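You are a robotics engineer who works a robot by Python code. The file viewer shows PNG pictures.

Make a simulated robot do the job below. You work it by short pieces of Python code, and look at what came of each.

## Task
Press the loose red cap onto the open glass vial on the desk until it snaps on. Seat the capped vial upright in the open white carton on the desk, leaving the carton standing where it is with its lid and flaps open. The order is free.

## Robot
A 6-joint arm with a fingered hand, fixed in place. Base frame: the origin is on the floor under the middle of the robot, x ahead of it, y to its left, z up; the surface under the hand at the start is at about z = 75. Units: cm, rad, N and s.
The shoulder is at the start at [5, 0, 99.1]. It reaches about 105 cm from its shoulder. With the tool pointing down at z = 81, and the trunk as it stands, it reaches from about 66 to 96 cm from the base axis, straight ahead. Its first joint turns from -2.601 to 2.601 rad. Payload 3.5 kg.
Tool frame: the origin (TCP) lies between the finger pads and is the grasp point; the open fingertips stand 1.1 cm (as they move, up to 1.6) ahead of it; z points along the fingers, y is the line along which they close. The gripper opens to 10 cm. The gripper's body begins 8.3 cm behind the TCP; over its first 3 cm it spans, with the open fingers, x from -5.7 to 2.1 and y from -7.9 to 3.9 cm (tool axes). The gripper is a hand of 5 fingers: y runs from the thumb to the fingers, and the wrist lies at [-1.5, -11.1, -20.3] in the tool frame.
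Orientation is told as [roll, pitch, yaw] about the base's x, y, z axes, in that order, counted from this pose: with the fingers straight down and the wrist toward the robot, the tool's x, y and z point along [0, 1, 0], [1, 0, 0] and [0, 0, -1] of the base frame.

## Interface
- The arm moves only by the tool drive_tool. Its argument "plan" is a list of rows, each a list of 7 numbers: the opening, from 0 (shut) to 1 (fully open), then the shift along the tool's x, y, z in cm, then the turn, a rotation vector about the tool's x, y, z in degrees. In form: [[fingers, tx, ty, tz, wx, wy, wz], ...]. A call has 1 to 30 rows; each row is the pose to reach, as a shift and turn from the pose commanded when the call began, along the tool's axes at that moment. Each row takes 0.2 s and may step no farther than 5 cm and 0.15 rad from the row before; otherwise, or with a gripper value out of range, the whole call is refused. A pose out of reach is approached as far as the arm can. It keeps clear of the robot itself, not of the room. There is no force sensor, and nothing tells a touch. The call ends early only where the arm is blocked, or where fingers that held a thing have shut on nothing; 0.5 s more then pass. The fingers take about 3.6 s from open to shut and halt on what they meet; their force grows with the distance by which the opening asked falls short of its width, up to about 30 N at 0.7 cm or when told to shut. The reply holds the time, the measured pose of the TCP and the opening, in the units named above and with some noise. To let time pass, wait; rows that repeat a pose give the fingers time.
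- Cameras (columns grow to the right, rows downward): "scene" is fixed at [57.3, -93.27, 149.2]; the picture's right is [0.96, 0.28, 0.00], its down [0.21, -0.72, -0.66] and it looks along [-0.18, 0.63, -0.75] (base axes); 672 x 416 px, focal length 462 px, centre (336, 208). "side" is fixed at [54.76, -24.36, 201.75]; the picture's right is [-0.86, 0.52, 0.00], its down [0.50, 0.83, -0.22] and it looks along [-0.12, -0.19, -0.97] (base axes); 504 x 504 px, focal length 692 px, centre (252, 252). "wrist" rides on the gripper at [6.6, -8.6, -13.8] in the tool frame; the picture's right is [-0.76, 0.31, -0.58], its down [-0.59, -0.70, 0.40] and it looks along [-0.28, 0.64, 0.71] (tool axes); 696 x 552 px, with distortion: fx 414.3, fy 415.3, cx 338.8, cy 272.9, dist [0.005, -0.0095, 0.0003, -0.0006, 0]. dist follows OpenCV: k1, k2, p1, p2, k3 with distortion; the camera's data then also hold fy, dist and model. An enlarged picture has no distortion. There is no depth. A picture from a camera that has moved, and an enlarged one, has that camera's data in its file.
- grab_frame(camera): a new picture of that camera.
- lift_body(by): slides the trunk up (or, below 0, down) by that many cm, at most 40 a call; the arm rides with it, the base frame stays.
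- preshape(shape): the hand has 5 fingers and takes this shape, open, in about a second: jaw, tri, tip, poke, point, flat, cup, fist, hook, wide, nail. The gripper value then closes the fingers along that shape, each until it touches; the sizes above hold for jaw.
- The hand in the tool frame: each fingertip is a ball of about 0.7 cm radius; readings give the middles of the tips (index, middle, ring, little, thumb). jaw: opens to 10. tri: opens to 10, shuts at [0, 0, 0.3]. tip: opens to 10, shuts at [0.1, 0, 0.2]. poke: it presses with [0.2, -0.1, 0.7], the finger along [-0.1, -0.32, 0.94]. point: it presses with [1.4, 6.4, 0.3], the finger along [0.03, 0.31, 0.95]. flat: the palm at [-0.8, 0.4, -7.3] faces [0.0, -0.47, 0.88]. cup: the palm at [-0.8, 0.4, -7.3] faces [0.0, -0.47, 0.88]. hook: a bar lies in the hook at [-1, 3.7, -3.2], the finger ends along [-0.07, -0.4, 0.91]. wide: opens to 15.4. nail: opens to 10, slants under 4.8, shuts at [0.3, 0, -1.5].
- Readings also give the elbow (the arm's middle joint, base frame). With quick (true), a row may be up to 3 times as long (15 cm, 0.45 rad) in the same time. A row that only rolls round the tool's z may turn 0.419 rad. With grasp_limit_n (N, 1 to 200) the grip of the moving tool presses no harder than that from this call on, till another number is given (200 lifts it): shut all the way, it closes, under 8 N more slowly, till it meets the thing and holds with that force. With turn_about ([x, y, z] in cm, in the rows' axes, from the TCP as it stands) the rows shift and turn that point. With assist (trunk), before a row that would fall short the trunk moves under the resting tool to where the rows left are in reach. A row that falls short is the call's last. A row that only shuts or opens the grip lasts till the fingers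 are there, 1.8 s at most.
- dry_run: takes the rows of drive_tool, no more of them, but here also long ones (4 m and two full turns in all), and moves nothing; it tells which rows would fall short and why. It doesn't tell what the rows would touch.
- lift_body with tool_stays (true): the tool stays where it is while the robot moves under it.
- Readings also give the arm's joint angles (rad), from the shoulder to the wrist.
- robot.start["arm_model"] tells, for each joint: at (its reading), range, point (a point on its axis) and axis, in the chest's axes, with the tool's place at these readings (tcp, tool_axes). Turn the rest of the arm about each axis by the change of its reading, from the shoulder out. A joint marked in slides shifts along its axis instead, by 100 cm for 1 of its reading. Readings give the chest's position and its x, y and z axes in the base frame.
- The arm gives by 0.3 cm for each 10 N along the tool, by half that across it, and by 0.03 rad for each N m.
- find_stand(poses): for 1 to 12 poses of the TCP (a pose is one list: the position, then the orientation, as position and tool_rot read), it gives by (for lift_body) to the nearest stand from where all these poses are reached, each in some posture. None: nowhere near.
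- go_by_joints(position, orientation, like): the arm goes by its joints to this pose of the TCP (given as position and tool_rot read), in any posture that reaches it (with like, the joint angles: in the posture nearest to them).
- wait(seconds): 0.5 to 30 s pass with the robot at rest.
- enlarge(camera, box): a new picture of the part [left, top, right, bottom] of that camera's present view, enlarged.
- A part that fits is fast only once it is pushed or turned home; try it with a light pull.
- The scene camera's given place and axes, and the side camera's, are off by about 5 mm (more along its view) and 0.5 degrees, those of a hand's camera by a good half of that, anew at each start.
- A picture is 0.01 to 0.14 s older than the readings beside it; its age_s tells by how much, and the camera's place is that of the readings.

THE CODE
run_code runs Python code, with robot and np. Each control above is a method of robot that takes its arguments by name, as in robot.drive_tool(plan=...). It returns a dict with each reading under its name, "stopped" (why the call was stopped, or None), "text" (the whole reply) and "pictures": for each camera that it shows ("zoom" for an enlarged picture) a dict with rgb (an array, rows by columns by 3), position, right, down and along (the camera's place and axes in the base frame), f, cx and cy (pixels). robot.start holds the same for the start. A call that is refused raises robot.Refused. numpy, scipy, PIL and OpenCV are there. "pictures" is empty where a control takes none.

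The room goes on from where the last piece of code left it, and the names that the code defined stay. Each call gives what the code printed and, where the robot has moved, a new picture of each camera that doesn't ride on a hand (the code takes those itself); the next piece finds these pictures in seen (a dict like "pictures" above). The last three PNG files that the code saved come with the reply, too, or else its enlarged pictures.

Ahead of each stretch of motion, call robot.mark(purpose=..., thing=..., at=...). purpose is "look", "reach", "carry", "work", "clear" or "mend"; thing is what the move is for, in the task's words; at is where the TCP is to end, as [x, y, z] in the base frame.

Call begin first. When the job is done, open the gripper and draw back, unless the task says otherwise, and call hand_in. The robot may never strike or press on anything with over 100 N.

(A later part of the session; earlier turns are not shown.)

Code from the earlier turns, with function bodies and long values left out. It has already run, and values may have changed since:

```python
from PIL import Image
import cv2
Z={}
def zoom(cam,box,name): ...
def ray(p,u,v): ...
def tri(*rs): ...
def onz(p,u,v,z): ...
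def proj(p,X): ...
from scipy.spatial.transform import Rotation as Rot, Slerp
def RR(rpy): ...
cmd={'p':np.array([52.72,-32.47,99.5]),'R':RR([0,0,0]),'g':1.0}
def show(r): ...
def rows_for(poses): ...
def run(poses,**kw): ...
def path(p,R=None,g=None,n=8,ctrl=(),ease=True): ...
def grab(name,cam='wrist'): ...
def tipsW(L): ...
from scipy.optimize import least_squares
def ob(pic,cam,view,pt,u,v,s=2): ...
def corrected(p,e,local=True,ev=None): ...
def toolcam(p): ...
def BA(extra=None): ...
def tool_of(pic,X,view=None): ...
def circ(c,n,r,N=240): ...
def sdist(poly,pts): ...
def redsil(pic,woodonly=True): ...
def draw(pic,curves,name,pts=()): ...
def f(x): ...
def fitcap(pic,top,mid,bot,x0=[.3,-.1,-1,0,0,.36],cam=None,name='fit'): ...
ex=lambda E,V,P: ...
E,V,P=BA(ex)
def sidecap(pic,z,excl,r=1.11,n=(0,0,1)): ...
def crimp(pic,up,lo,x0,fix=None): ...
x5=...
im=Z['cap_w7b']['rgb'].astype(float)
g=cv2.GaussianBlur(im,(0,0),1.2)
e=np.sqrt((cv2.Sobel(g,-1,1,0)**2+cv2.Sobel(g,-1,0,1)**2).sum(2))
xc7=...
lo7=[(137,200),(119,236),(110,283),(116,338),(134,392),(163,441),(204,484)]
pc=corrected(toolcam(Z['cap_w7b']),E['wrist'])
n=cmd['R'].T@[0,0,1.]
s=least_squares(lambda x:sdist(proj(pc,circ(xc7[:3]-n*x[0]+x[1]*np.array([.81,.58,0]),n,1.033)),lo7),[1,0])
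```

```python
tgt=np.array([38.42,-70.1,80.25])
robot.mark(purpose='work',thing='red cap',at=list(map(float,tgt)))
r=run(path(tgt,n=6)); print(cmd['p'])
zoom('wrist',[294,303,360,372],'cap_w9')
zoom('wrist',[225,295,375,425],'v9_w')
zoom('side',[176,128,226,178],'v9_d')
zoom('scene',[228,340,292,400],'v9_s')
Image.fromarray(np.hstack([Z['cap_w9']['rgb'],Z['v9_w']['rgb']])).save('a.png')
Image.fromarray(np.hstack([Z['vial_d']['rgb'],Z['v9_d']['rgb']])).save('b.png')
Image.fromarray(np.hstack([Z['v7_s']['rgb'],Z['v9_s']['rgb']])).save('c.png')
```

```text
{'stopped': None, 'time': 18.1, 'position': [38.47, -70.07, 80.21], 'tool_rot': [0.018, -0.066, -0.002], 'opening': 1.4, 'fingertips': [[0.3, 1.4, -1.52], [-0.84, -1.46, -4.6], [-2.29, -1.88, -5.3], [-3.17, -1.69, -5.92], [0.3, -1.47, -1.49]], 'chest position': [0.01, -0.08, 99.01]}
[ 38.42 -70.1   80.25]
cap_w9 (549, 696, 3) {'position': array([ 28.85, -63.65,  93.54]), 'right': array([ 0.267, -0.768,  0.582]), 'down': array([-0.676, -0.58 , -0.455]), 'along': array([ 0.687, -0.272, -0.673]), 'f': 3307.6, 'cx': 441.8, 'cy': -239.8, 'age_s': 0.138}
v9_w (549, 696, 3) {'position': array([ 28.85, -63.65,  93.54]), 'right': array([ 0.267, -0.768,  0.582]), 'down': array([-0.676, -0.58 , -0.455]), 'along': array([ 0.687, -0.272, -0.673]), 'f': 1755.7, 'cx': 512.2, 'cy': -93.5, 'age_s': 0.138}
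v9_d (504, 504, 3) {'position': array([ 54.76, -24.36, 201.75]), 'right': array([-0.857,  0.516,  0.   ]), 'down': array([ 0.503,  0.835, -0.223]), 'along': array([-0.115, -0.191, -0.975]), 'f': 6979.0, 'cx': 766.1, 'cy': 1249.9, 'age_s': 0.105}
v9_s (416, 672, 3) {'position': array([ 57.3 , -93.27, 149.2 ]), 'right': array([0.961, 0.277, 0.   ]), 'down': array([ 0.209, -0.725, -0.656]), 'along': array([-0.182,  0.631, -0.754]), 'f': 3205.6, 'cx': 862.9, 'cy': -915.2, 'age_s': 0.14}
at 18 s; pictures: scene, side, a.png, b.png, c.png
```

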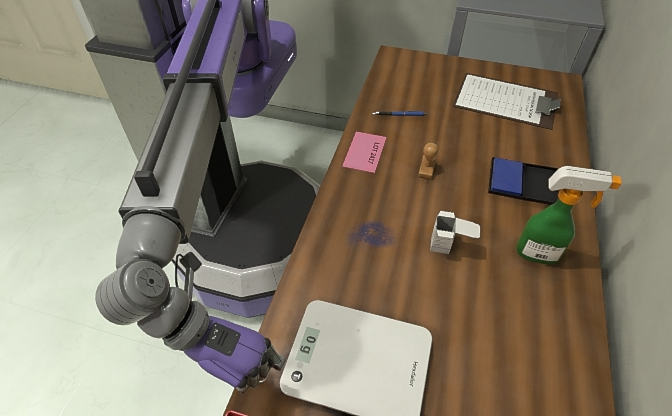

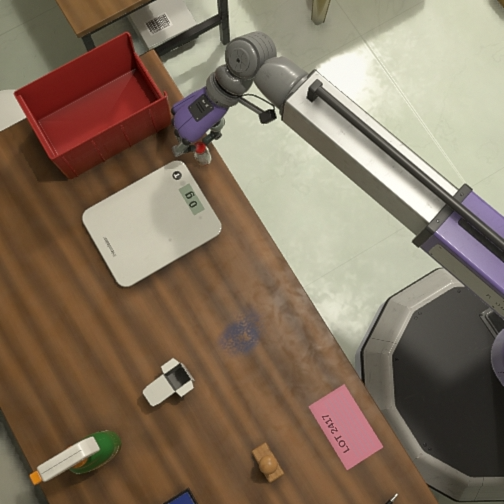

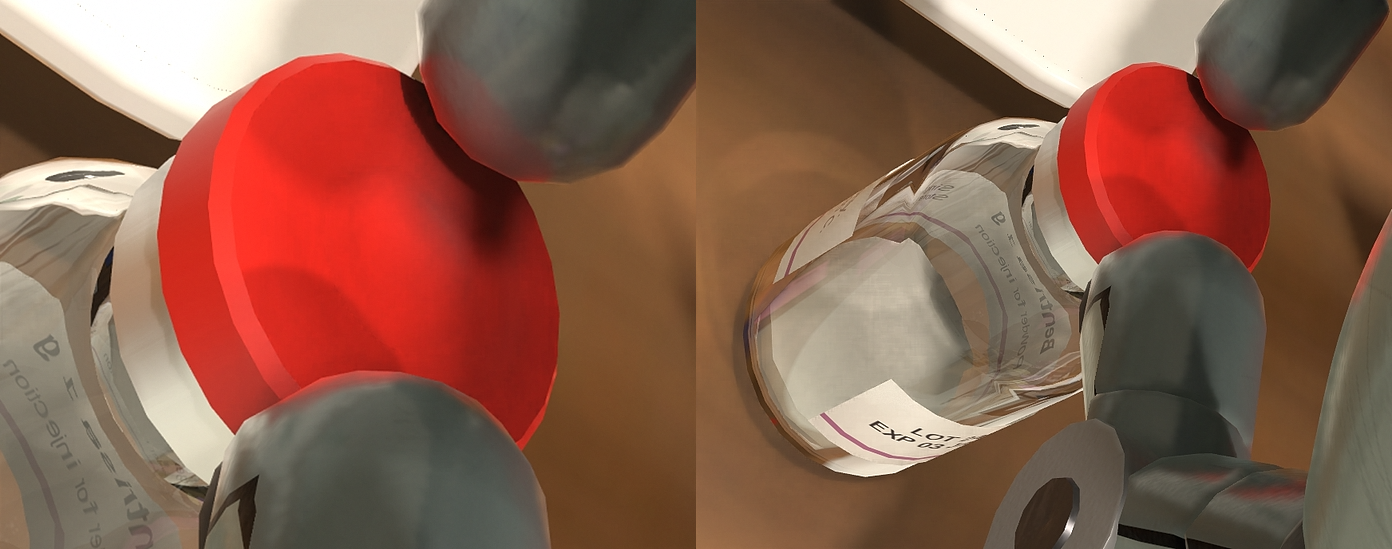

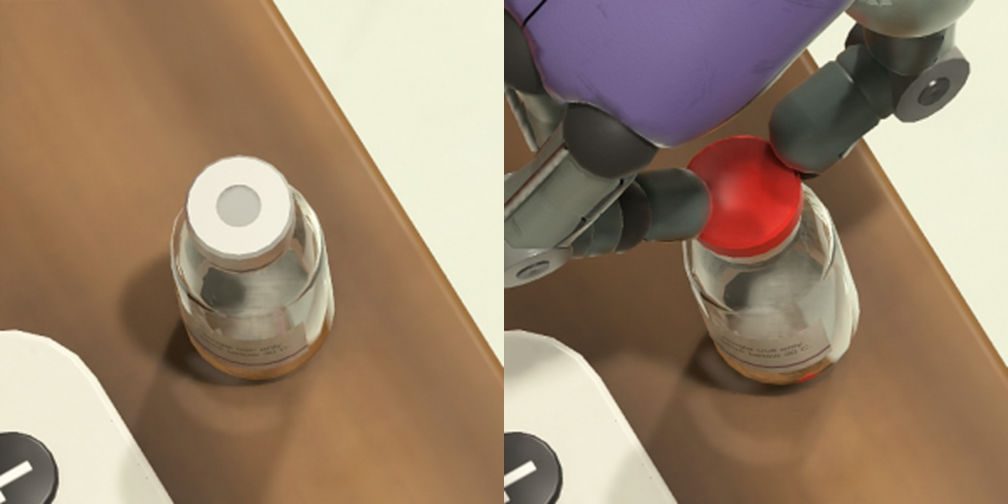

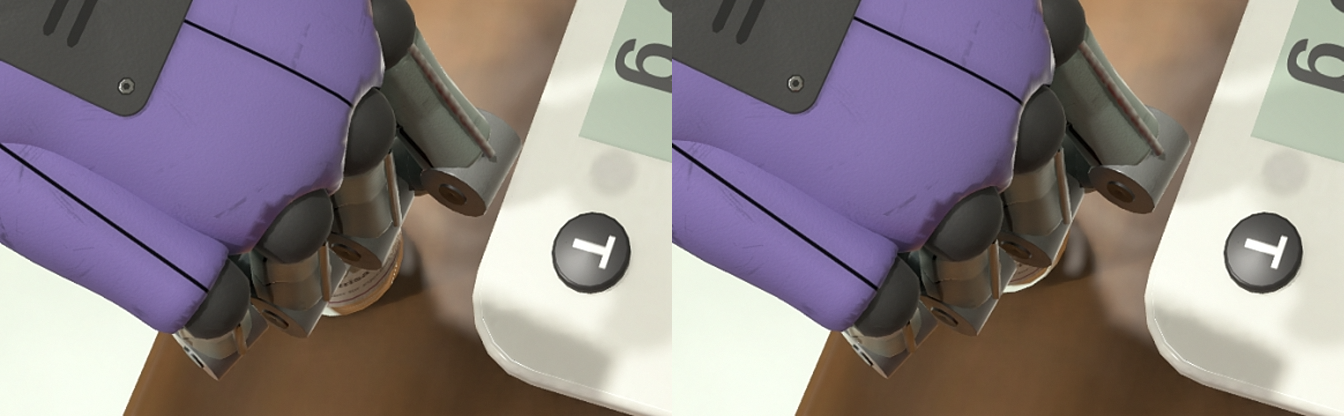

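```python
def edge(pic,k=8):
    g=cv2.GaussianBlur(Z[pic]['rgb'].astype(float),(0,0),1.0)
    e=np.sqrt((cv2.Sobel(g,-1,1,0)**2+cv2.Sobel(g,-1,0,1)**2).sum(2)); Image.fromarray(np.clip(np.sqrt(e)*k*2.2,0,255).astype(np.uint8)).save('edge_'+pic+'.png')
edge('cap_w8');edge('cap_w9')
zoom('side',[187,133,213,159],'v9_d2')
Image.fromarray(np.hstack([Z['v7_d']['rgb'],Z['v8_d']['rgb'],Z['v9_d2']['rgb']])).save('v9_d2.png')
```

```text
v9_d2 (504, 504, 3) {'position': array([ 54.76, -24.36, 201.75]), 'right': array([-0.857,  0.516,  0.   ]), 'down': array([ 0.503,  0.835, -0.223]), 'along': array([-0.115, -0.191, -0.975]), 'f': 11077.8, 'cx': 1084.0, 'cy': 1948.0, 'age_s': 0.105}
at 18 s; pictures: edge_cap_w8.png, edge_cap_w9.png, v9_d2.png
```

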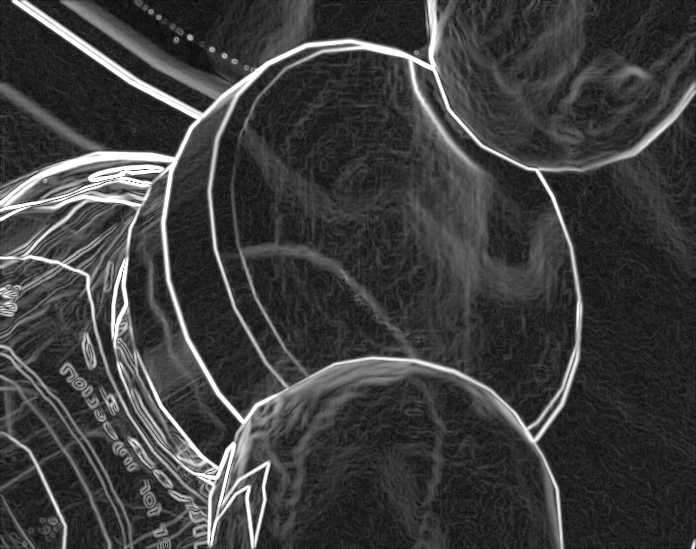

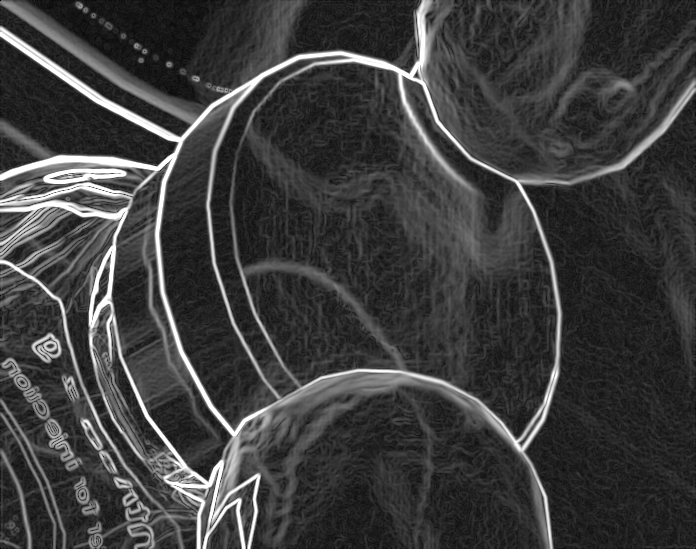

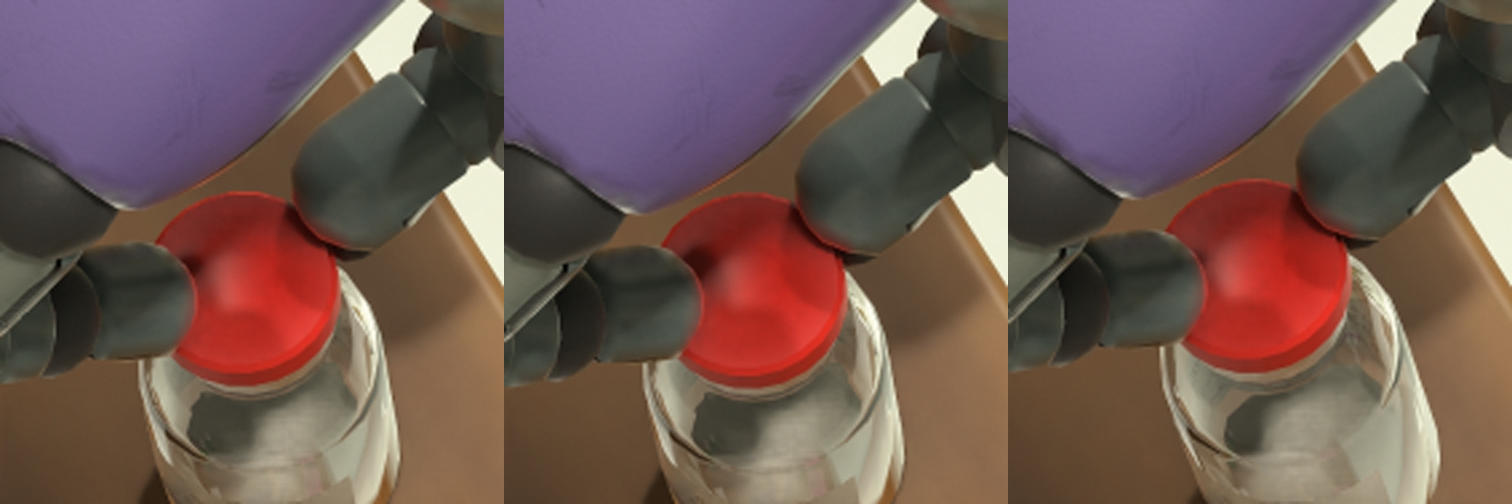

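```python
r=robot.wait(seconds=1.5); show(r)
zoom('wrist',[294,303,360,372],'cap_w10')
zoom('wrist',[225,295,375,425],'v10_w')
def blend(a,b,name):
    A=cv2.cvtColor(Z[a]['rgb'],cv2.COLOR_RGB2GRAY);B=cv2.cvtColor(Z[b]['rgb'],cv2.COLOR_RGB2GRAY)
    Image.fromarray(np.hstack([Z[b]['rgb'],np.dstack([A,B,B])])).save(name+'.png')
blend('cap_w9','cap_w10','a');blend('v9_w','v10_w','b')
for k in ('cap_w9','cap_w10'):
    c=redsil(k); print(c.min(0),c.max(0),c.mean(0))
```

```text
{'stopped': None, 'time': 19.6, 'position': [38.45, -70.09, 80.22], 'tool_rot': [0.018, -0.066, -0.002], 'opening': 1.4, 'fingertips': [[0.3, 1.4, -1.52], [-0.84, -1.46, -4.6], [-2.29, -1.88, -5.3], [-3.17, -1.69, -5.92], [0.3, -1.47, -1.49]], 'chest position': [0.01, -0.09, 99.02]}
cap_w10 (549, 696, 3) {'position': array([ 28.84, -63.66,  93.55]), 'right': array([ 0.267, -0.768,  0.583]), 'down': array([-0.676, -0.58 , -0.455]), 'along': array([ 0.687, -0.272, -0.673]), 'f': 3307.6, 'cx': 441.8, 'cy': -239.8, 'age_s': 0.136}
v10_w (549, 696, 3) {'position': array([ 28.84, -63.66,  93.55]), 'right': array([ 0.267, -0.768,  0.583]), 'down': array([-0.676, -0.58 , -0.455]), 'along': array([ 0.687, -0.272, -0.673]), 'f': 1755.7, 'cx': 512.2, 'cy': -93.5, 'age_s': 0.136}
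[157.  56.] [559. 448.] [365.729 263.001]
[158.  55.] [558. 448.] [365.871 262.966]
at 20 s; pictures: scene, side, v10_w.png, a.png, b.png
```

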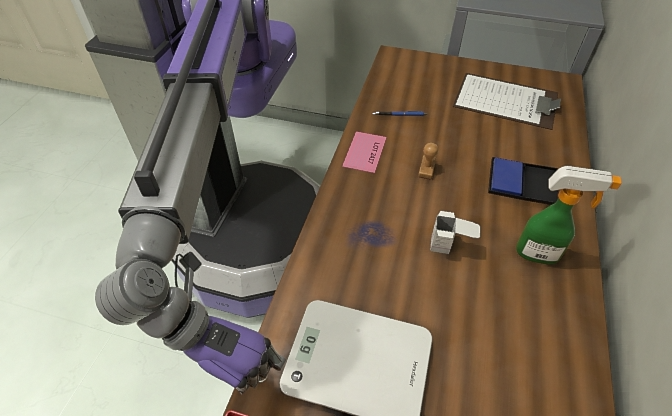

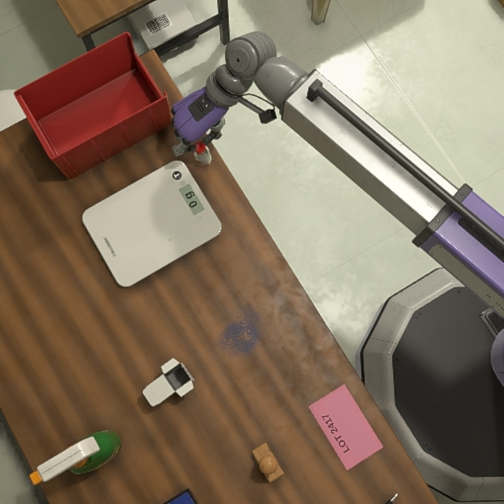

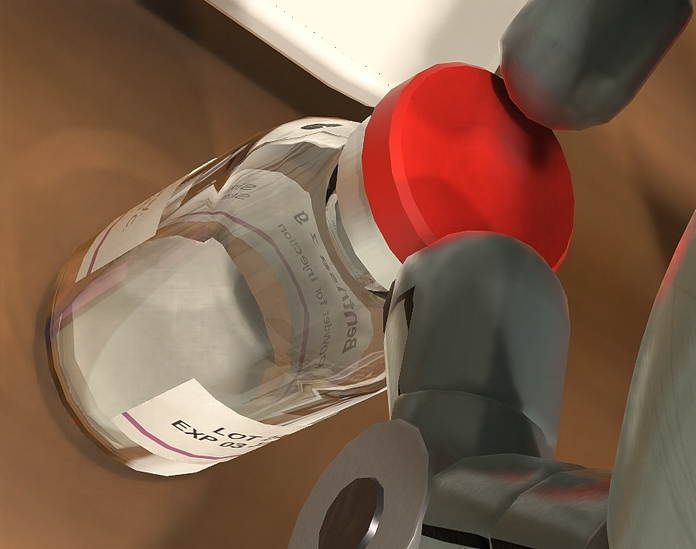

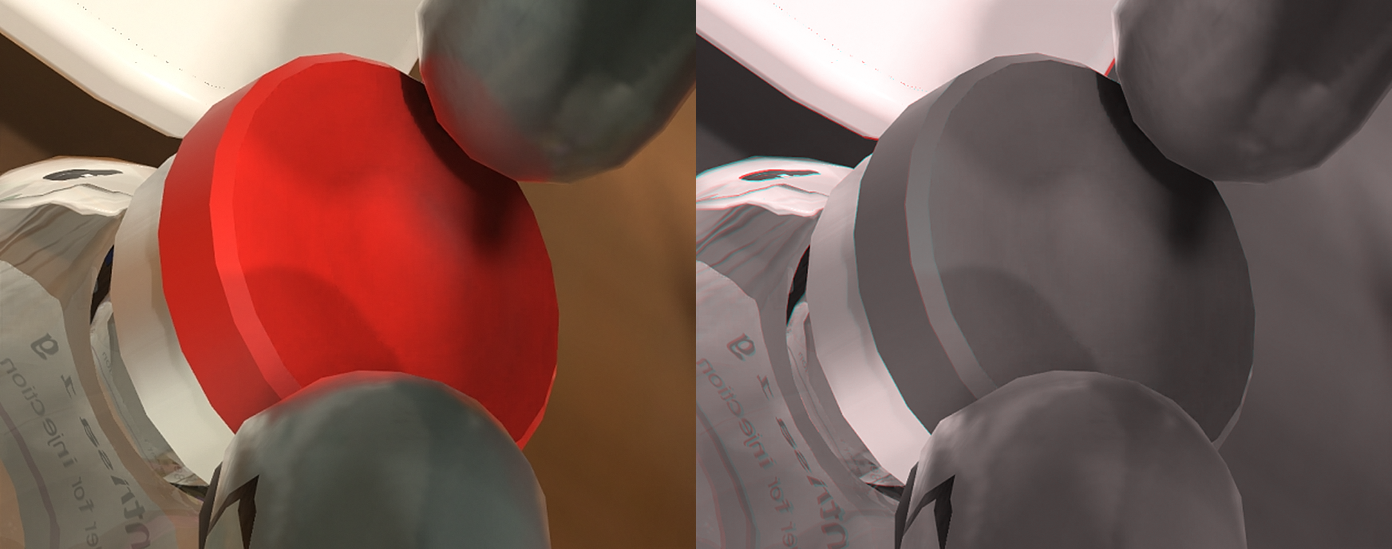

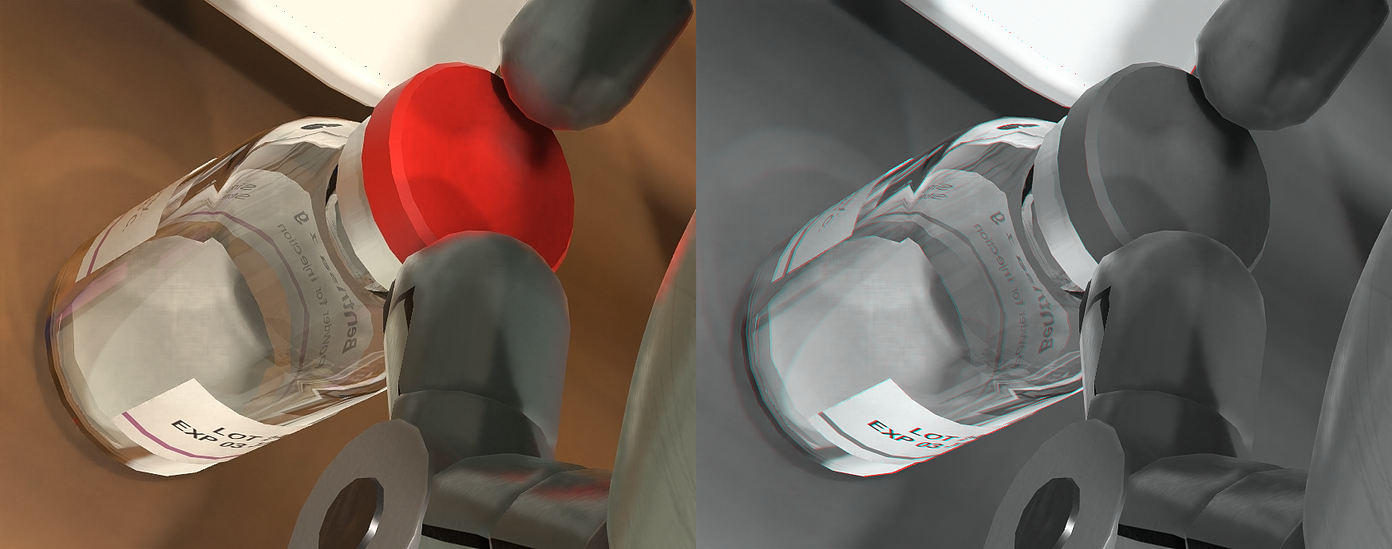

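```python
def body(top,n,rb,H,z0=0.12,z1=3.7):
    n=np.array(n)/np.linalg.norm(n); b=np.array(top)-n*H
    return [circ(b,n,rb-.15),circ(b+n*z0,n,rb),circ(b+n*z1,n,rb)]
sd0=[(171,265),(181,315),(328,245),(335,300),(195,350),(225,373),(258,380),(295,370),(325,342)]
ss0=[(335,317),(365,311),(390,290),(403,258),(258,210),(268,252),(283,290),(396,212)]
def f(x):
    B=np.concatenate(body([x[0],x[1],81],[0,0,1],x[2],6))
    return np.r_[sdist(proj(corrected(Z['vial_d'],E['side']),B),sd0),sdist(proj(corrected(Z['vial_s'],E['scene']),B),ss0)]
s=least_squares(f,[38.44,-69.54,1.45]);print(s.x,s.fun); rb=s.x[2]
sd1=[(184,280),(197,322),(340,245),(353,290),(215,355),(250,381),(280,385),(312,378),(345,345)]
ss1=[(335,292),(362,283),(385,262),(397,230)]
sw1=[(83,245),(130,212),(180,177),(215,156),(200,469),(260,447),(320,421),(384,391),(50,310),(47,340),(57,385),(80,424),(110,455),(135,470)]
xc9=fitcap('cap_w9',[(279,80),(252,109),(236,151),(231,201),(236,256),(253,311),(281,362)],[(263,73),(234,104),(215,149),(208,203),(213,262),(231,320),(262,376),(300,56),(341,53),(559,337),(555,384),(538,426)],[(182,138),(165,181),(159,234),(163,291),(181,348),(212,406)])
c9=sidecap('v9_d2',81.3,[(125,220),(290,350)]);print(c9)
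def f(x):
    top=np.array([c9[0]+.13*(x[0]-81.3),c9[1]+.37*(x[0]-81.3),x[0]])
    B=np.concatenate(body(top,[x[1],x[2],1],rb,6))
    return np.r_[sdist(proj(corrected(Z['vial_d'],E['side']),B),sd1),sdist(proj(corrected(Z['vial_s'],E['scene']),B),ss1)]
s=least_squares(f,[81.3,0,0]);print('fixed cams',s.x,s.fun, cmd['R'].T@[s.x[1],s.x[2],1])
pc=corrected(toolcam(Z['v10_w']),E['wrist'])
o=pc['position'];d=xc9[:3]-o;d/=np.linalg.norm(d)
ct=o+d*(-1.08-o[2])/d[2];print(ct)
s=least_squares(lambda x:sdist(proj(pc,np.concatenate(body(ct,[x[0],x[1],-1],x[2],6))),sw1),[0,0.05,rb]);print('wrist',s.x,s.fun)
nt=np.array([s.x[0],s.x[1],-1]);nt/=np.linalg.norm(nt)
draw('v10_w',[proj(pc,c) for c in body(ct,nt,s.x[2],6)],'fit')
```

```text
[ 38.424 -69.564   1.444] [ 1.331  2.539  2.706  0.752  1.395 -0.731 -1.325 -2.187 -1.243 -3.603
 -1.662 -0.841 -0.008 -1.726  1.297  0.55   1.626]
[ 0.603 -0.032 -1.241 -0.063  0.117  0.471] 0.6733771690786685 [0.025 0.045 0.059 0.007 0.007 0.008]
[ 38.422 -69.589   1.106]
fixed cams [81.52   0.041 -0.07 ] [ 1.634  4.411  3.208  1.746  1.083  0.41  -0.023  1.085 -0.783  0.878
 -0.373 -1.219 -2.168] [-0.05   0.106 -0.996]
[ 0.528  0.078 -1.08 ]
wrist [-0.051  0.089  1.485] [-1.283 -0.63   2.173  1.179 -1.571  0.953  0.405 -2.266 -1.019  0.374
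 -0.212 -1.35   0.679  2.532]
at 20 s; pictures: fit_v9_d2.png, fit.png
```

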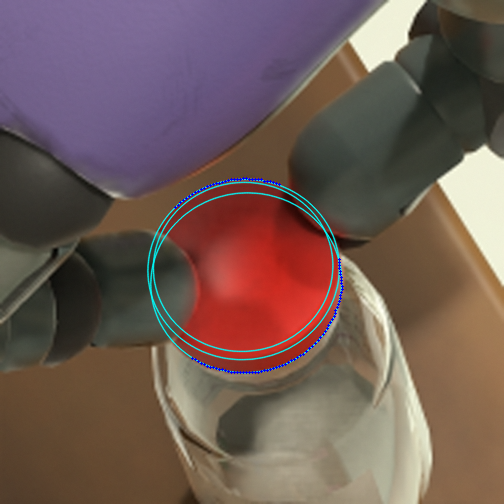

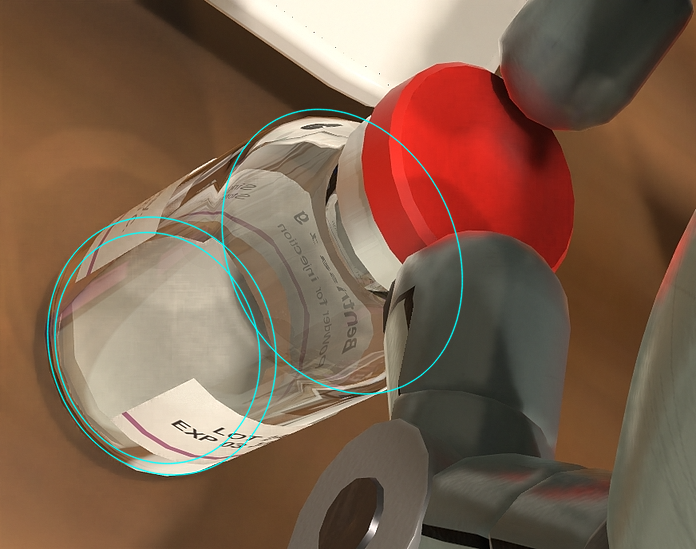

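```python
J=tri(ray(corrected(Z['w5'],E['wrist'],ev=V[5]),302,417),ray(corrected(Z['v5_d'],E['side']),430,42));print(J,tool_of('w5',J[0],5))
J=tri(ray(corrected(Z['w5'],E['wrist'],ev=V[5]),375,278),ray(corrected(Z['v5_d'],E['side']),105,165));print(J,tool_of('w5',J[0],5))
BC=np.mean([P[k] for k in 'ABCD'],0); e1=P['B']-P['A']+P['C']-P['D']; byaw=np.arctan2(e1[1],e1[0]);print(BC,byaw,np.linalg.norm(e1)/2)
nt=np.array([-0.05,0.098,-1]);nt/=np.linalg.norm(nt)
caps=[(np.array([.3,-1.5,-1.5]),np.array([.3,-3.75,-2.9]),.85),(np.array([.3,1.4,-1.52]),np.array([.5,3.0,-2.4]),.75)]
t=np.linspace(-1.76,1.76,60);o=np.ones_like(t)*1.76
rim=np.concatenate([np.c_[t,o,0*t],np.c_[t,-o,0*t],np.c_[o,t,0*t],np.c_[-o,t,0*t]])@Rot.from_euler('z',byaw).as_matrix().T
def clear(R,top,op):
    m=9
    for (a,b,r),sg in zip(caps,(-1,1)):
        A=top+R@(a+[0,sg*op,0]-ct);B=top+R@(b+[0,sg*op,0]-ct);u=np.clip((rim-A)@(B-A)/((B-A)@(B-A)),0,1)
        m=min(m,np.linalg.norm(rim-A-np.outer(u,B-A),axis=1).min()-r)
    return m
for yaw in (0,-.4,-.6,-.7,-.8,-.9):
    R=RR([-.05,-.098,yaw])
    print(yaw,[[round(next(h for h in np.arange(-.3,1.5,.01) if clear(R,np.array([0,0,h])+sh*np.array([np.cos(yaw),np.sin(yaw),0]),op)>0),2) for op in (0,.2)] for sh in (0,.2)])
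for yaw in (0,-.75):
    R=RR([-.05,-.098,yaw])
    print(robot.dry_run(plan=rows_for([([38.5,-70,86],cmd['R'],0),([62.5,-35.7,89],R,0),([62.5,-35.7,81],R,0)]))['text'])
```

```text
(array([ 34.38, -69.2 ,  84.07]), [0.01, 0.01]) [ 0.954 -3.786 -2.071]
(array([ 40.68, -69.79,  84.96]), [0.04, 0.04]) [ 0.396  2.561 -2.552]
[ 62.577 -35.198  81.774] 0.08171057939146426 3.511919170865989
0 [[np.float64(0.57), np.float64(0.6)], [np.float64(0.51), np.float64(0.59)]]
-0.4 [[np.float64(0.55), np.float64(0.6)], [np.float64(0.47), np.float64(0.57)]]
-0.6 [[np.float64(0.49), np.float64(0.57)], [np.float64(0.4), np.float64(0.51)]]
-0.7 [[np.float64(0.44), np.float64(0.53)], [np.float64(0.34), np.float64(0.46)]]
-0.8 [[np.float64(0.36), np.float64(0.47)], [np.float64(0.26), np.float64(0.38)]]
-0.9 [[np.float64(0.4), np.float64(0.52)], [np.float64(0.31), np.float64(0.42)]]
every row is in reach
fingertips at the last pose, as now bent (base frame): [[63.7, -35.3, 82.7], [60.6, -36.3, 85.6], [60.1, -37.7, 86.3], [60.2, -38.6, 87.0], [60.9, -35.3, 82.4]]
every row is in reach
fingertips at the last pose, as now bent (base frame): [[63.7, -36.3, 82.7], [60.7, -34.8, 85.6], [59.3, -35.5, 86.3], [58.8, -36.3, 87.0], [61.6, -34.3, 82.4]]
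at 20 s; pictures: scene, side
```

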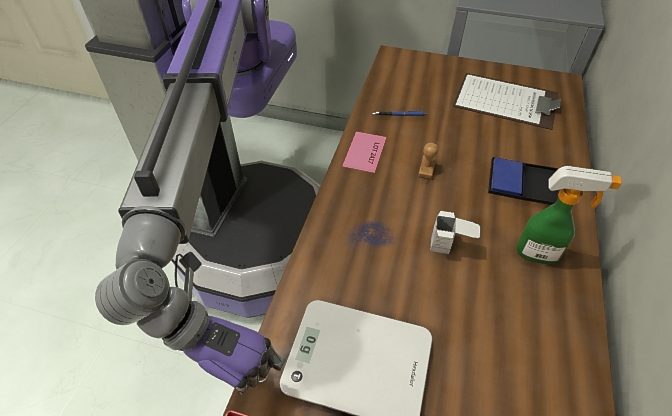

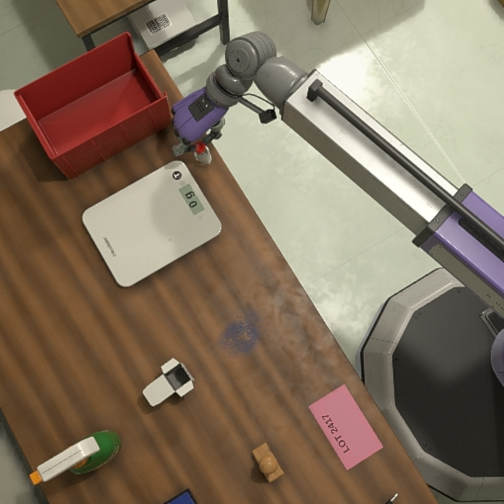

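```python
Rv=RR([-.05,-.098,0])
tgt=np.array([BC[0],BC[1],81.78+1.0+6.0])-Rv@ct; print(tgt)
robot.mark(purpose='carry',thing='capped vial',at=[float(tgt[0]),float(tgt[1]),81.4])
r=run(path(tgt,R=Rv,n=24,ctrl=[[38.6,-69.5,90],[58,-42,91]]))
grab('w11')
zoom('wrist',[175,295,375,465],'v11_w')
zoom('scene',[405,170,495,260],'v11_s')
```

```text
[ 62.602 -35.779  87.725]
{'stopped': None, 'time': 25.5, 'position': [62.5, -35.77, 87.71], 'tool_rot': [-0.049, -0.1, -0.002], 'opening': 1.39, 'fingertips': [[0.3, 1.4, -1.52], [-0.84, -1.46, -4.6], [-2.29, -1.88, -5.3], [-3.17, -1.69, -5.92], [0.3, -1.47, -1.49]], 'chest position': [0.11, -0.06, 99.04]}
v11_w (549, 696, 3) {'position': array([ 52.58, -28.35, 100.4 ]), 'right': array([ 0.24 , -0.729,  0.641]), 'down': array([-0.665, -0.605, -0.438]), 'along': array([ 0.707, -0.321, -0.63 ]), 'f': 1342.8, 'cx': 554.2, 'cy': -71.5, 'age_s': 0.128}
v11_s (416, 672, 3) {'position': array([ 57.3 , -93.27, 149.2 ]), 'right': array([0.961, 0.277, 0.   ]), 'down': array([ 0.209, -0.725, -0.656]), 'along': array([-0.182,  0.631, -0.754]), 'f': 2137.1, 'cx': -190.9, 'cy': 175.6, 'age_s': 0.13}
at 26 s; pictures: scene, side, w11.png, v11_w.png, v11_s.png
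```

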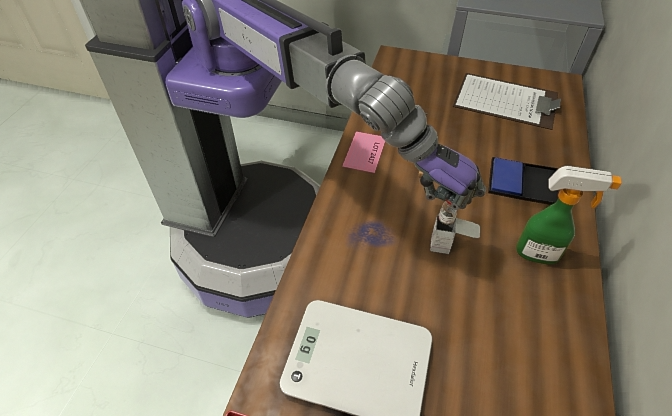

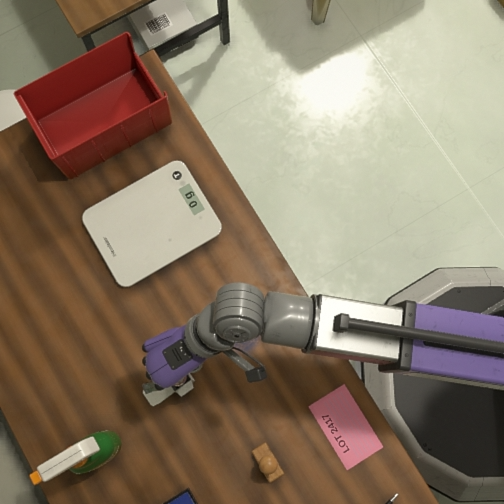

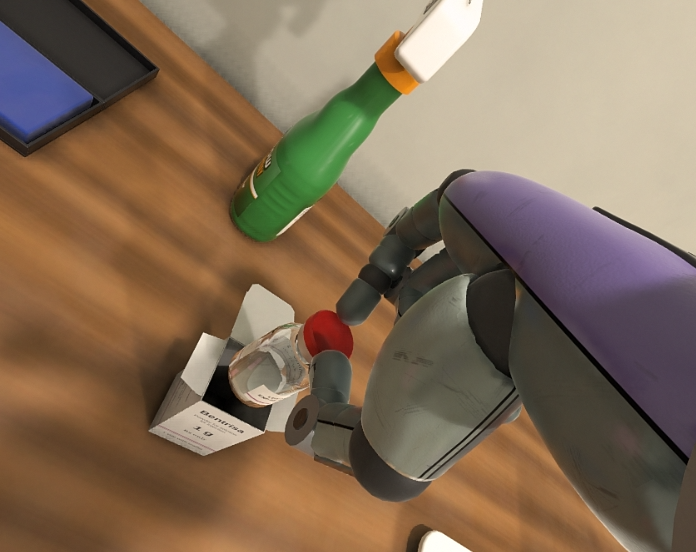

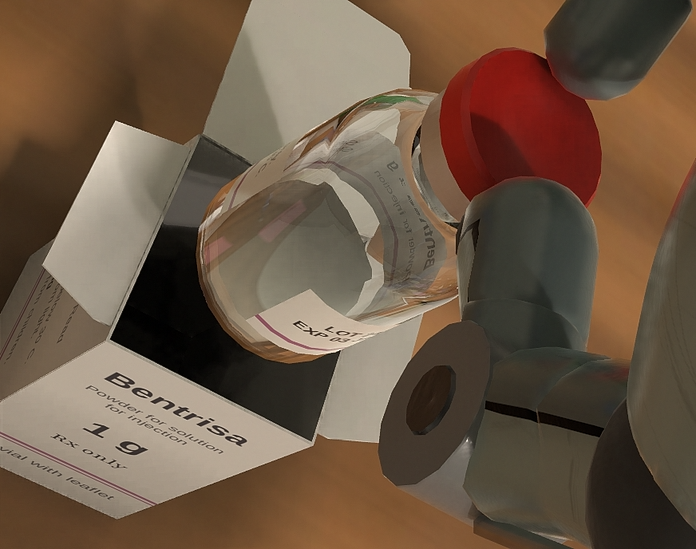

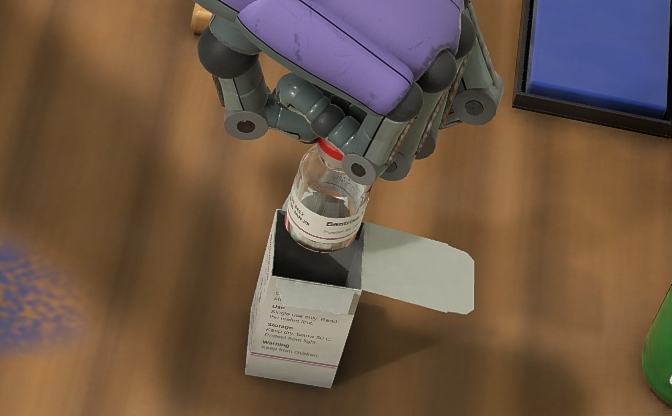

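```python
ob('v11_w','wrist',11,'A',108,339);ob('v11_w','wrist',11,'B',199,134);ob('v11_w','wrist',11,'D',313,445);ob('v11_w','wrist',11,'Db',117,519)
E,V,P=BA(ex); BC=np.mean([P[k] for k in 'ABCD'],0);print(BC)
zoom('scene',[422,190,474,240],'v11_s2'); edge('v11_s2')
zoom('wrist',[220,305,360,415],'v11_w2')
```

```text
cost 19.24660180573136 67 max 1.899304491009055
{'scene': array([ 0.438,  0.047,  0.033, -0.003,  0.001, -0.001]), 'side': array([ 0.139, -0.063, -0.125, -0.003,  0.002, -0.002]), 'wrist': array([ 0.135,  0.116,  0.017,  0.002,  0.001, -0.001])}
{0: array([-0.018, -0.018, -0.005, -0.   ,  0.   , -0.   ]), 1: array([-0.   ,  0.076, -0.007,  0.001, -0.   ,  0.001]), 2: array([ 0.02 , -0.041,  0.031, -0.   , -0.   , -0.   ]), 5: array([-0.016, -0.02 , -0.007, -0.   ,  0.   , -0.   ]), 11: array([ 0.011,  0.002, -0.014,  0.   , -0.   ,  0.   ])}
A [ 60.7   -33.567  81.773] [0.07  0.065 0.053]
Ab [ 60.684 -33.561  74.998] [0.075 0.07  0.046]
B [ 64.219 -33.285  81.783] [0.074 0.069 0.058]
C [ 64.477 -36.832  81.773] [0.077 0.07  0.054]
D [ 60.952 -37.14   81.77 ] [0.071 0.063 0.051]
Db [ 60.93  -37.154  75.002] [0.075 0.068 0.039]
F1 [ 61.64  -38.353  81.676] [0.075 0.065 0.055]
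F2 [ 64.143 -38.159  81.689] [0.076 0.068 0.056]
cap [ 38.812 -44.931  75.349] [0.062 0.055 0.06 ]
cap5 [ 38.311 -69.605  83.298] [0.085 0.066 0.108]
vial [ 38.442 -69.534  80.627] [0.08  0.063 0.112]
[ 62.587 -35.206  81.775]
v11_s2 (416, 672, 3) {'position': array([ 57.3 , -93.27, 149.2 ]), 'right': array([0.961, 0.277, 0.   ]), 'down': array([ 0.209, -0.725, -0.656]), 'along': array([-0.182,  0.631, -0.754]), 'f': 3846.7, 'cx': -595.8, 'cy': 149.8, 'age_s': 0.13}
v11_w2 (549, 696, 3) {'position': array([ 52.58, -28.35, 100.4 ]), 'right': array([ 0.24 , -0.729,  0.641]), 'down': array([-0.665, -0.605, -0.438]), 'along': array([ 0.707, -0.321, -0.63 ]), 'f': 2061.2, 'cx': 590.4, 'cy': -157.5, 'age_s': 0.128}
at 26 s; pictures: v11_s2.png, edge_v11_s2.png, v11_w2.png
```

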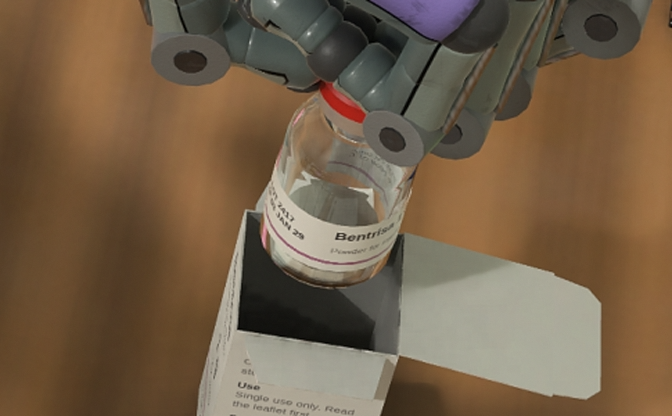

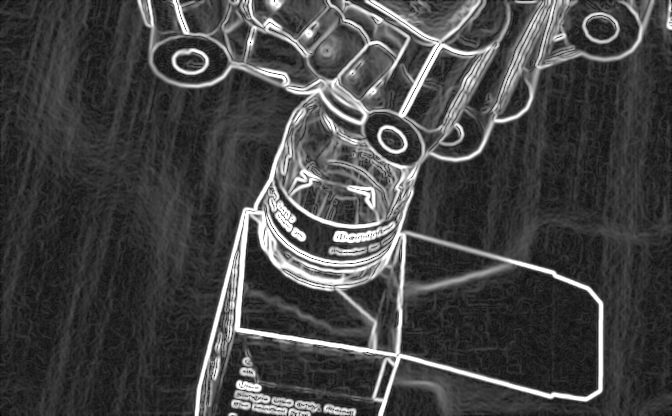

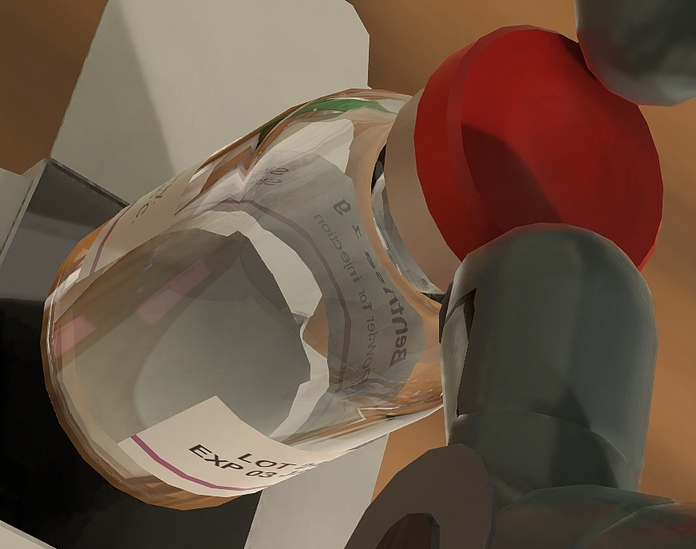

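```python
ss=[(280,152),(271,182),(262,214),(260,238),(270,262),(294,280),(325,288),(355,284),(379,270),(391,248),(403,218),(413,185)]
sw=[(100,227),(150,194),(200,161),(245,134),(75,244),(54,277),(43,320),(44,370),(58,420),(88,464),(125,493),(165,508),(200,509),(260,490),(320,463),(385,435),(435,410)]
ps=corrected(Z['v11_s2'],E['scene']);pw=corrected(Z['v11_w2'],E['wrist'],ev=V[11])
capw=[(430,75),(415,140),(420,185),(437,232),(490,32),(530,26),(662,190),(658,245)]
def mdl(x):
    n=np.array([x[3],x[4],1]);n/=np.linalg.norm(n);top=x[:3]+n*x[6]
    return body(top,n,x[5],x[6]),[circ(top-n*d,n,r) for d,r in((0,1.05),(.08,1.125),(.49,1.125))]
def f(x):
    B,C=map(np.concatenate,mdl(x)); return np.r_[sdist(proj(ps,B),ss),sdist(proj(pw,B),sw),sdist(proj(pw,C),capw)]
s=least_squares(f,[62.58,-35.2,82.8,0,0,1.48,6]);print(s.x,s.fun);xv=s.x
print('base offset',xv[:3]-BC)
draw('v11_s2',[proj(ps,c) for c in sum(mdl(xv),[])]+[proj(ps,np.array([P[k] for k in 'ABCD']))],'a')
draw('v11_w2',[proj(pw,c) for c in sum(mdl(xv),[])]+[proj(pw,np.array([P[k] for k in 'ABCD']))],'b')
```

```text
[ 62.436 -35.013  83.019   0.002  -0.014   1.459   5.923] [ 0.149  0.998  1.325  2.294  4.817  4.164  2.258 -0.654 -2.463 -2.878
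 -0.455 -0.842 -0.695  0.765  2.226  1.251  1.949  0.604 -1.399 -2.112
 -0.677 -0.711 -0.796 -0.403 -0.531  1.279  0.052 -0.127 -3.448  1.256
 -1.592 -0.378  1.889  0.054 -1.16  -0.723  2.827]
base offset [-0.151  0.193  1.244]
at 26 s; pictures: a.png, b.png
```

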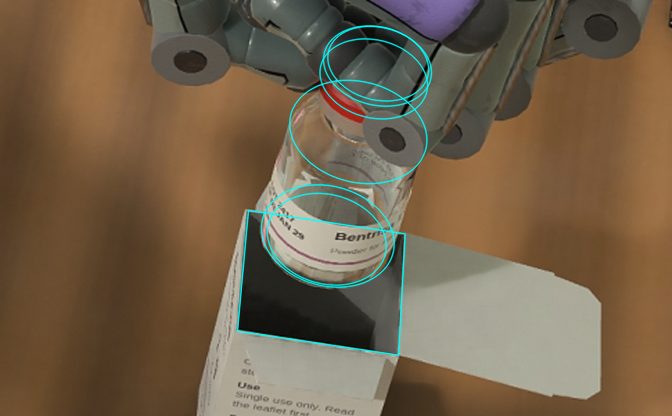

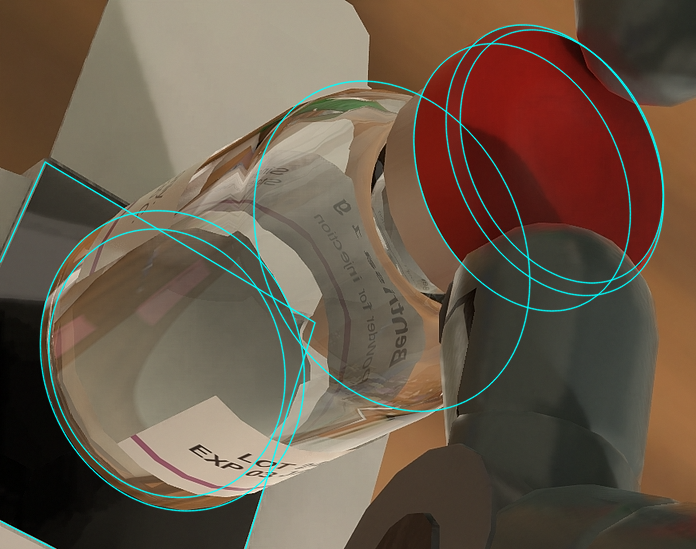

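```python
caps_s=[(321,92),(333,107),(347,117),(361,122)]
def f(x):
    B,C=map(np.concatenate,mdl(x)); return np.r_[sdist(proj(ps,B),ss)*2,sdist(proj(pw,B),sw[:-1]),sdist(proj(pw,C),capw),sdist(proj(ps,C),caps_s)*2]
s=least_squares(f,[62.58,-35.2,82.8,0,0,1.48,6]);print(s.x,s.fun);xv=s.x
print('base offset',xv[:3]-BC,'top',xv[:3]+xv[6]*np.array([xv[3],xv[4],1])-BC, tool_of('v11_w2',xv[:3]+xv[6]*np.array([xv[3],xv[4],1]),11))
draw('v11_s2',[proj(ps,c) for c in sum(mdl(xv),[])],'a')
```

```text
[ 62.411 -35.004  83.002   0.017  -0.027   1.457   5.83 ] [ 1.459  1.683  0.77   2.859  8.041  6.698  3.061 -1.998 -3.908 -3.663
 -0.405 -2.875  0.061  2.05   4.039  3.527  2.07   0.167 -2.225 -3.237
 -2.142 -2.571 -2.94  -2.53  -2.211  0.286 -1.026 -1.299  3.771 -0.714
 -0.238  1.215  4.225  4.066  2.678  4.383  5.461  3.084  2.61   0.802]
base offset [-0.176  0.202  1.227] top [-0.079  0.043  7.057] [ 0.471  0.122 -0.97 ]
at 26 s; pictures: a.png
```

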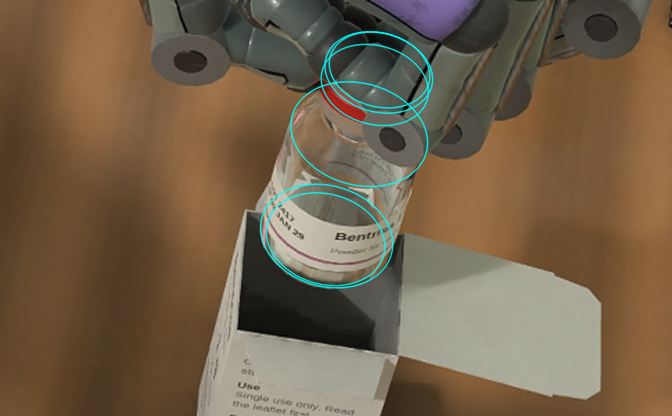

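```python
bt=ct-6*np.array([-.068,.108,-1])
Rn=RR([-.068,-.106,0])
tgt=cmd['p']+cmd['R']@bt+[0.16,-0.19,-0.9]-Rn@bt;print(tgt)
r=run(path(tgt,R=Rn,n=4))
zoom('scene',[422,195,474,245],'v12_s')
zoom('wrist',[185,305,365,455],'v12_w')
```

```text
[ 62.721 -35.88   86.837]
{'stopped': None, 'time': 26.6, 'position': [62.71, -35.79, 87.01], 'tool_rot': [-0.067, -0.104, -0.002], 'opening': 1.39, 'fingertips': [[0.3, 1.4, -1.52], [-0.84, -1.46, -4.6], [-2.29, -1.88, -5.3], [-3.17, -1.69, -5.92], [0.3, -1.47, -1.49]], 'chest position': [0.11, -0.06, 99.04]}
v12_s (416, 672, 3) {'position': array([ 57.3 , -93.27, 149.2 ]), 'right': array([0.961, 0.277, 0.   ]), 'down': array([ 0.209, -0.725, -0.656]), 'along': array([-0.182,  0.631, -0.754]), 'f': 3846.7, 'cx': -595.8, 'cy': 108.2, 'age_s': 0.112}
v12_w (549, 696, 3) {'position': array([ 52.7 , -28.25,  99.31]), 'right': array([ 0.238, -0.718,  0.654]), 'down': array([-0.662, -0.613, -0.432]), 'along': array([ 0.711, -0.33 , -0.621]), 'f': 1521.4, 'cx': 581.8, 'cy': -117.4, 'age_s': 0.109}
at 27 s; pictures: scene, side, v12_s.png, v12_w.png
```

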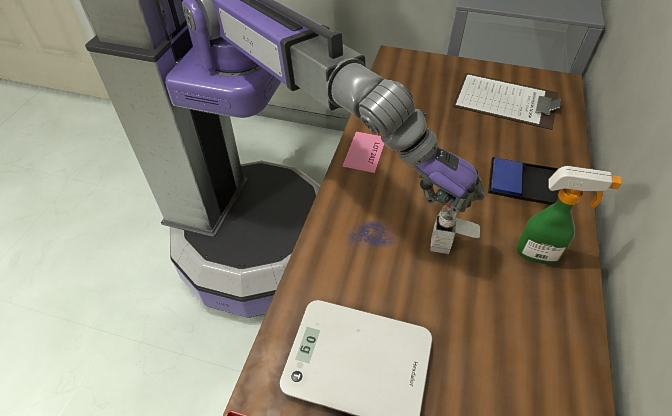

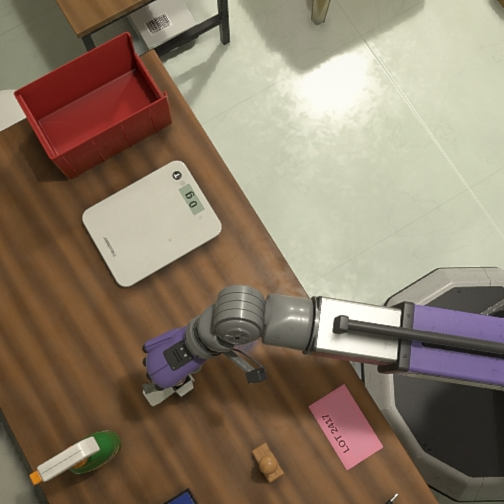

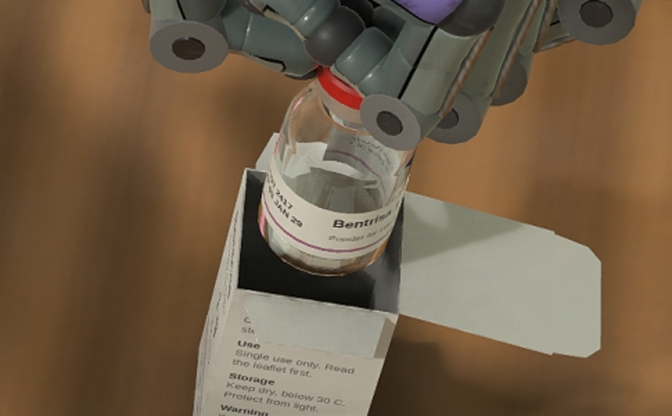

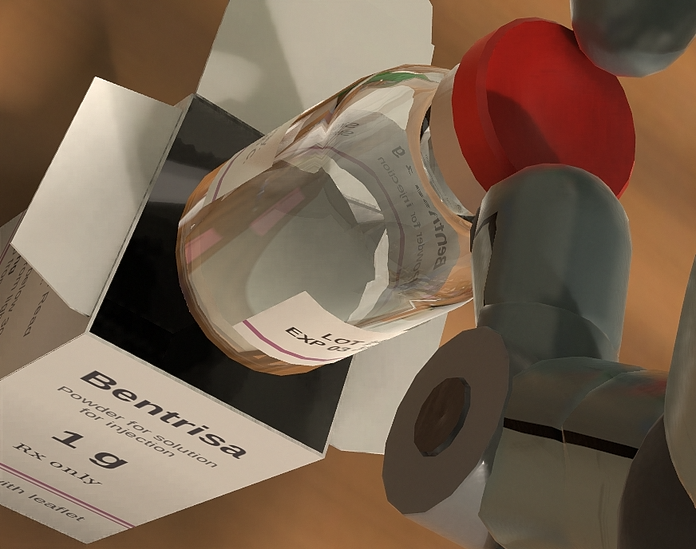

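```python
def fitview(pic,pts):
    def f(ev):
        p=corrected(Z[pic],E['wrist'],ev=ev)
        return np.r_[np.concatenate([(proj(p,P[k])-uv)/1.0 for k,uv in pts.items()]),ev/np.array([.06,.06,.06,.001,.001,.001])]
    s=least_squares(f,np.zeros(6),x_scale='jac');print('view',s.x,s.fun[:-6]);return s.x
V[12]=fitview('v12_w',{'A':(87,331),'B':(194,93),'D':(325,458),'Db':(87,543)})
ps=corrected(Z['v12_s'],E['scene']);pw=corrected(Z['v12_w'],E['wrist'],ev=V[12])
ss=[(279,138),(270,168),(261,200),(259,224),(269,248),(293,266),(324,275),(354,271),(378,257),(390,235),(402,204),(412,170)]
sw=[(225,163),(260,140),(300,115),(205,177),(187,203),(177,240),(177,275),(188,310),(210,341),(238,363),(270,374),(297,374),(345,358),(390,338),(435,318)]
capw=[(463,57),(452,105),(456,138),(469,172),(508,22),(536,18),(635,140),(632,180)]
caps_s=[(318,76),(329,92),(343,103),(358,109)]
def f(x):
    B,C=map(np.concatenate,mdl(x)); return np.r_[sdist(proj(ps,B),ss)*1.5,sdist(proj(pw,B),sw),sdist(proj(pw,C),capw),sdist(proj(ps,C),caps_s)*1.5]
s=least_squares(f,[62.58,-35.2,82.1,0,0,1.46,5.95]);print(s.x,s.fun);xv=s.x
print('base offset',xv[:3]-BC,'top',xv[:3]+xv[6]*np.array([xv[3],xv[4],1])-BC, tool_of('v12_w',xv[:3]+xv[6]*np.array([xv[3],xv[4],1]),12))
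draw('v12_s',[proj(ps,c) for c in sum(mdl(xv),[])]+[proj(ps,np.array([P[k] for k in 'ABCD']))],'a')
draw('v12_w',[proj(pw,c) for c in sum(mdl(xv),[])]+[proj(pw,np.array([P[k] for k in 'ABCD']))],'b')
```

```text
view [ 0.006 -0.07  -0.036 -0.001  0.001  0.   ] [ 0.816 -0.52  -1.177  1.113  0.133 -1.078  0.253  0.94 ]
[ 62.533 -35.196  82.199   0.008  -0.007   1.451   5.807] [ 0.075  0.877  0.865  0.432  3.19   2.061  1.168 -1.944 -2.229 -0.732
  1.983  0.452 -0.345  0.844  1.109  0.11  -0.613 -1.089  0.198  0.405
 -0.614 -1.057 -1.499 -1.444  0.543 -0.211 -0.965  0.395 -0.665  0.298
  1.42   1.58   0.611  0.307  2.077  0.921  0.025  0.631  0.27 ]
base offset [-0.054  0.01   0.424] top [-0.007 -0.029  6.231] [ 0.536  0.04  -1.116]
at 27 s; pictures: a.png, b.png
```

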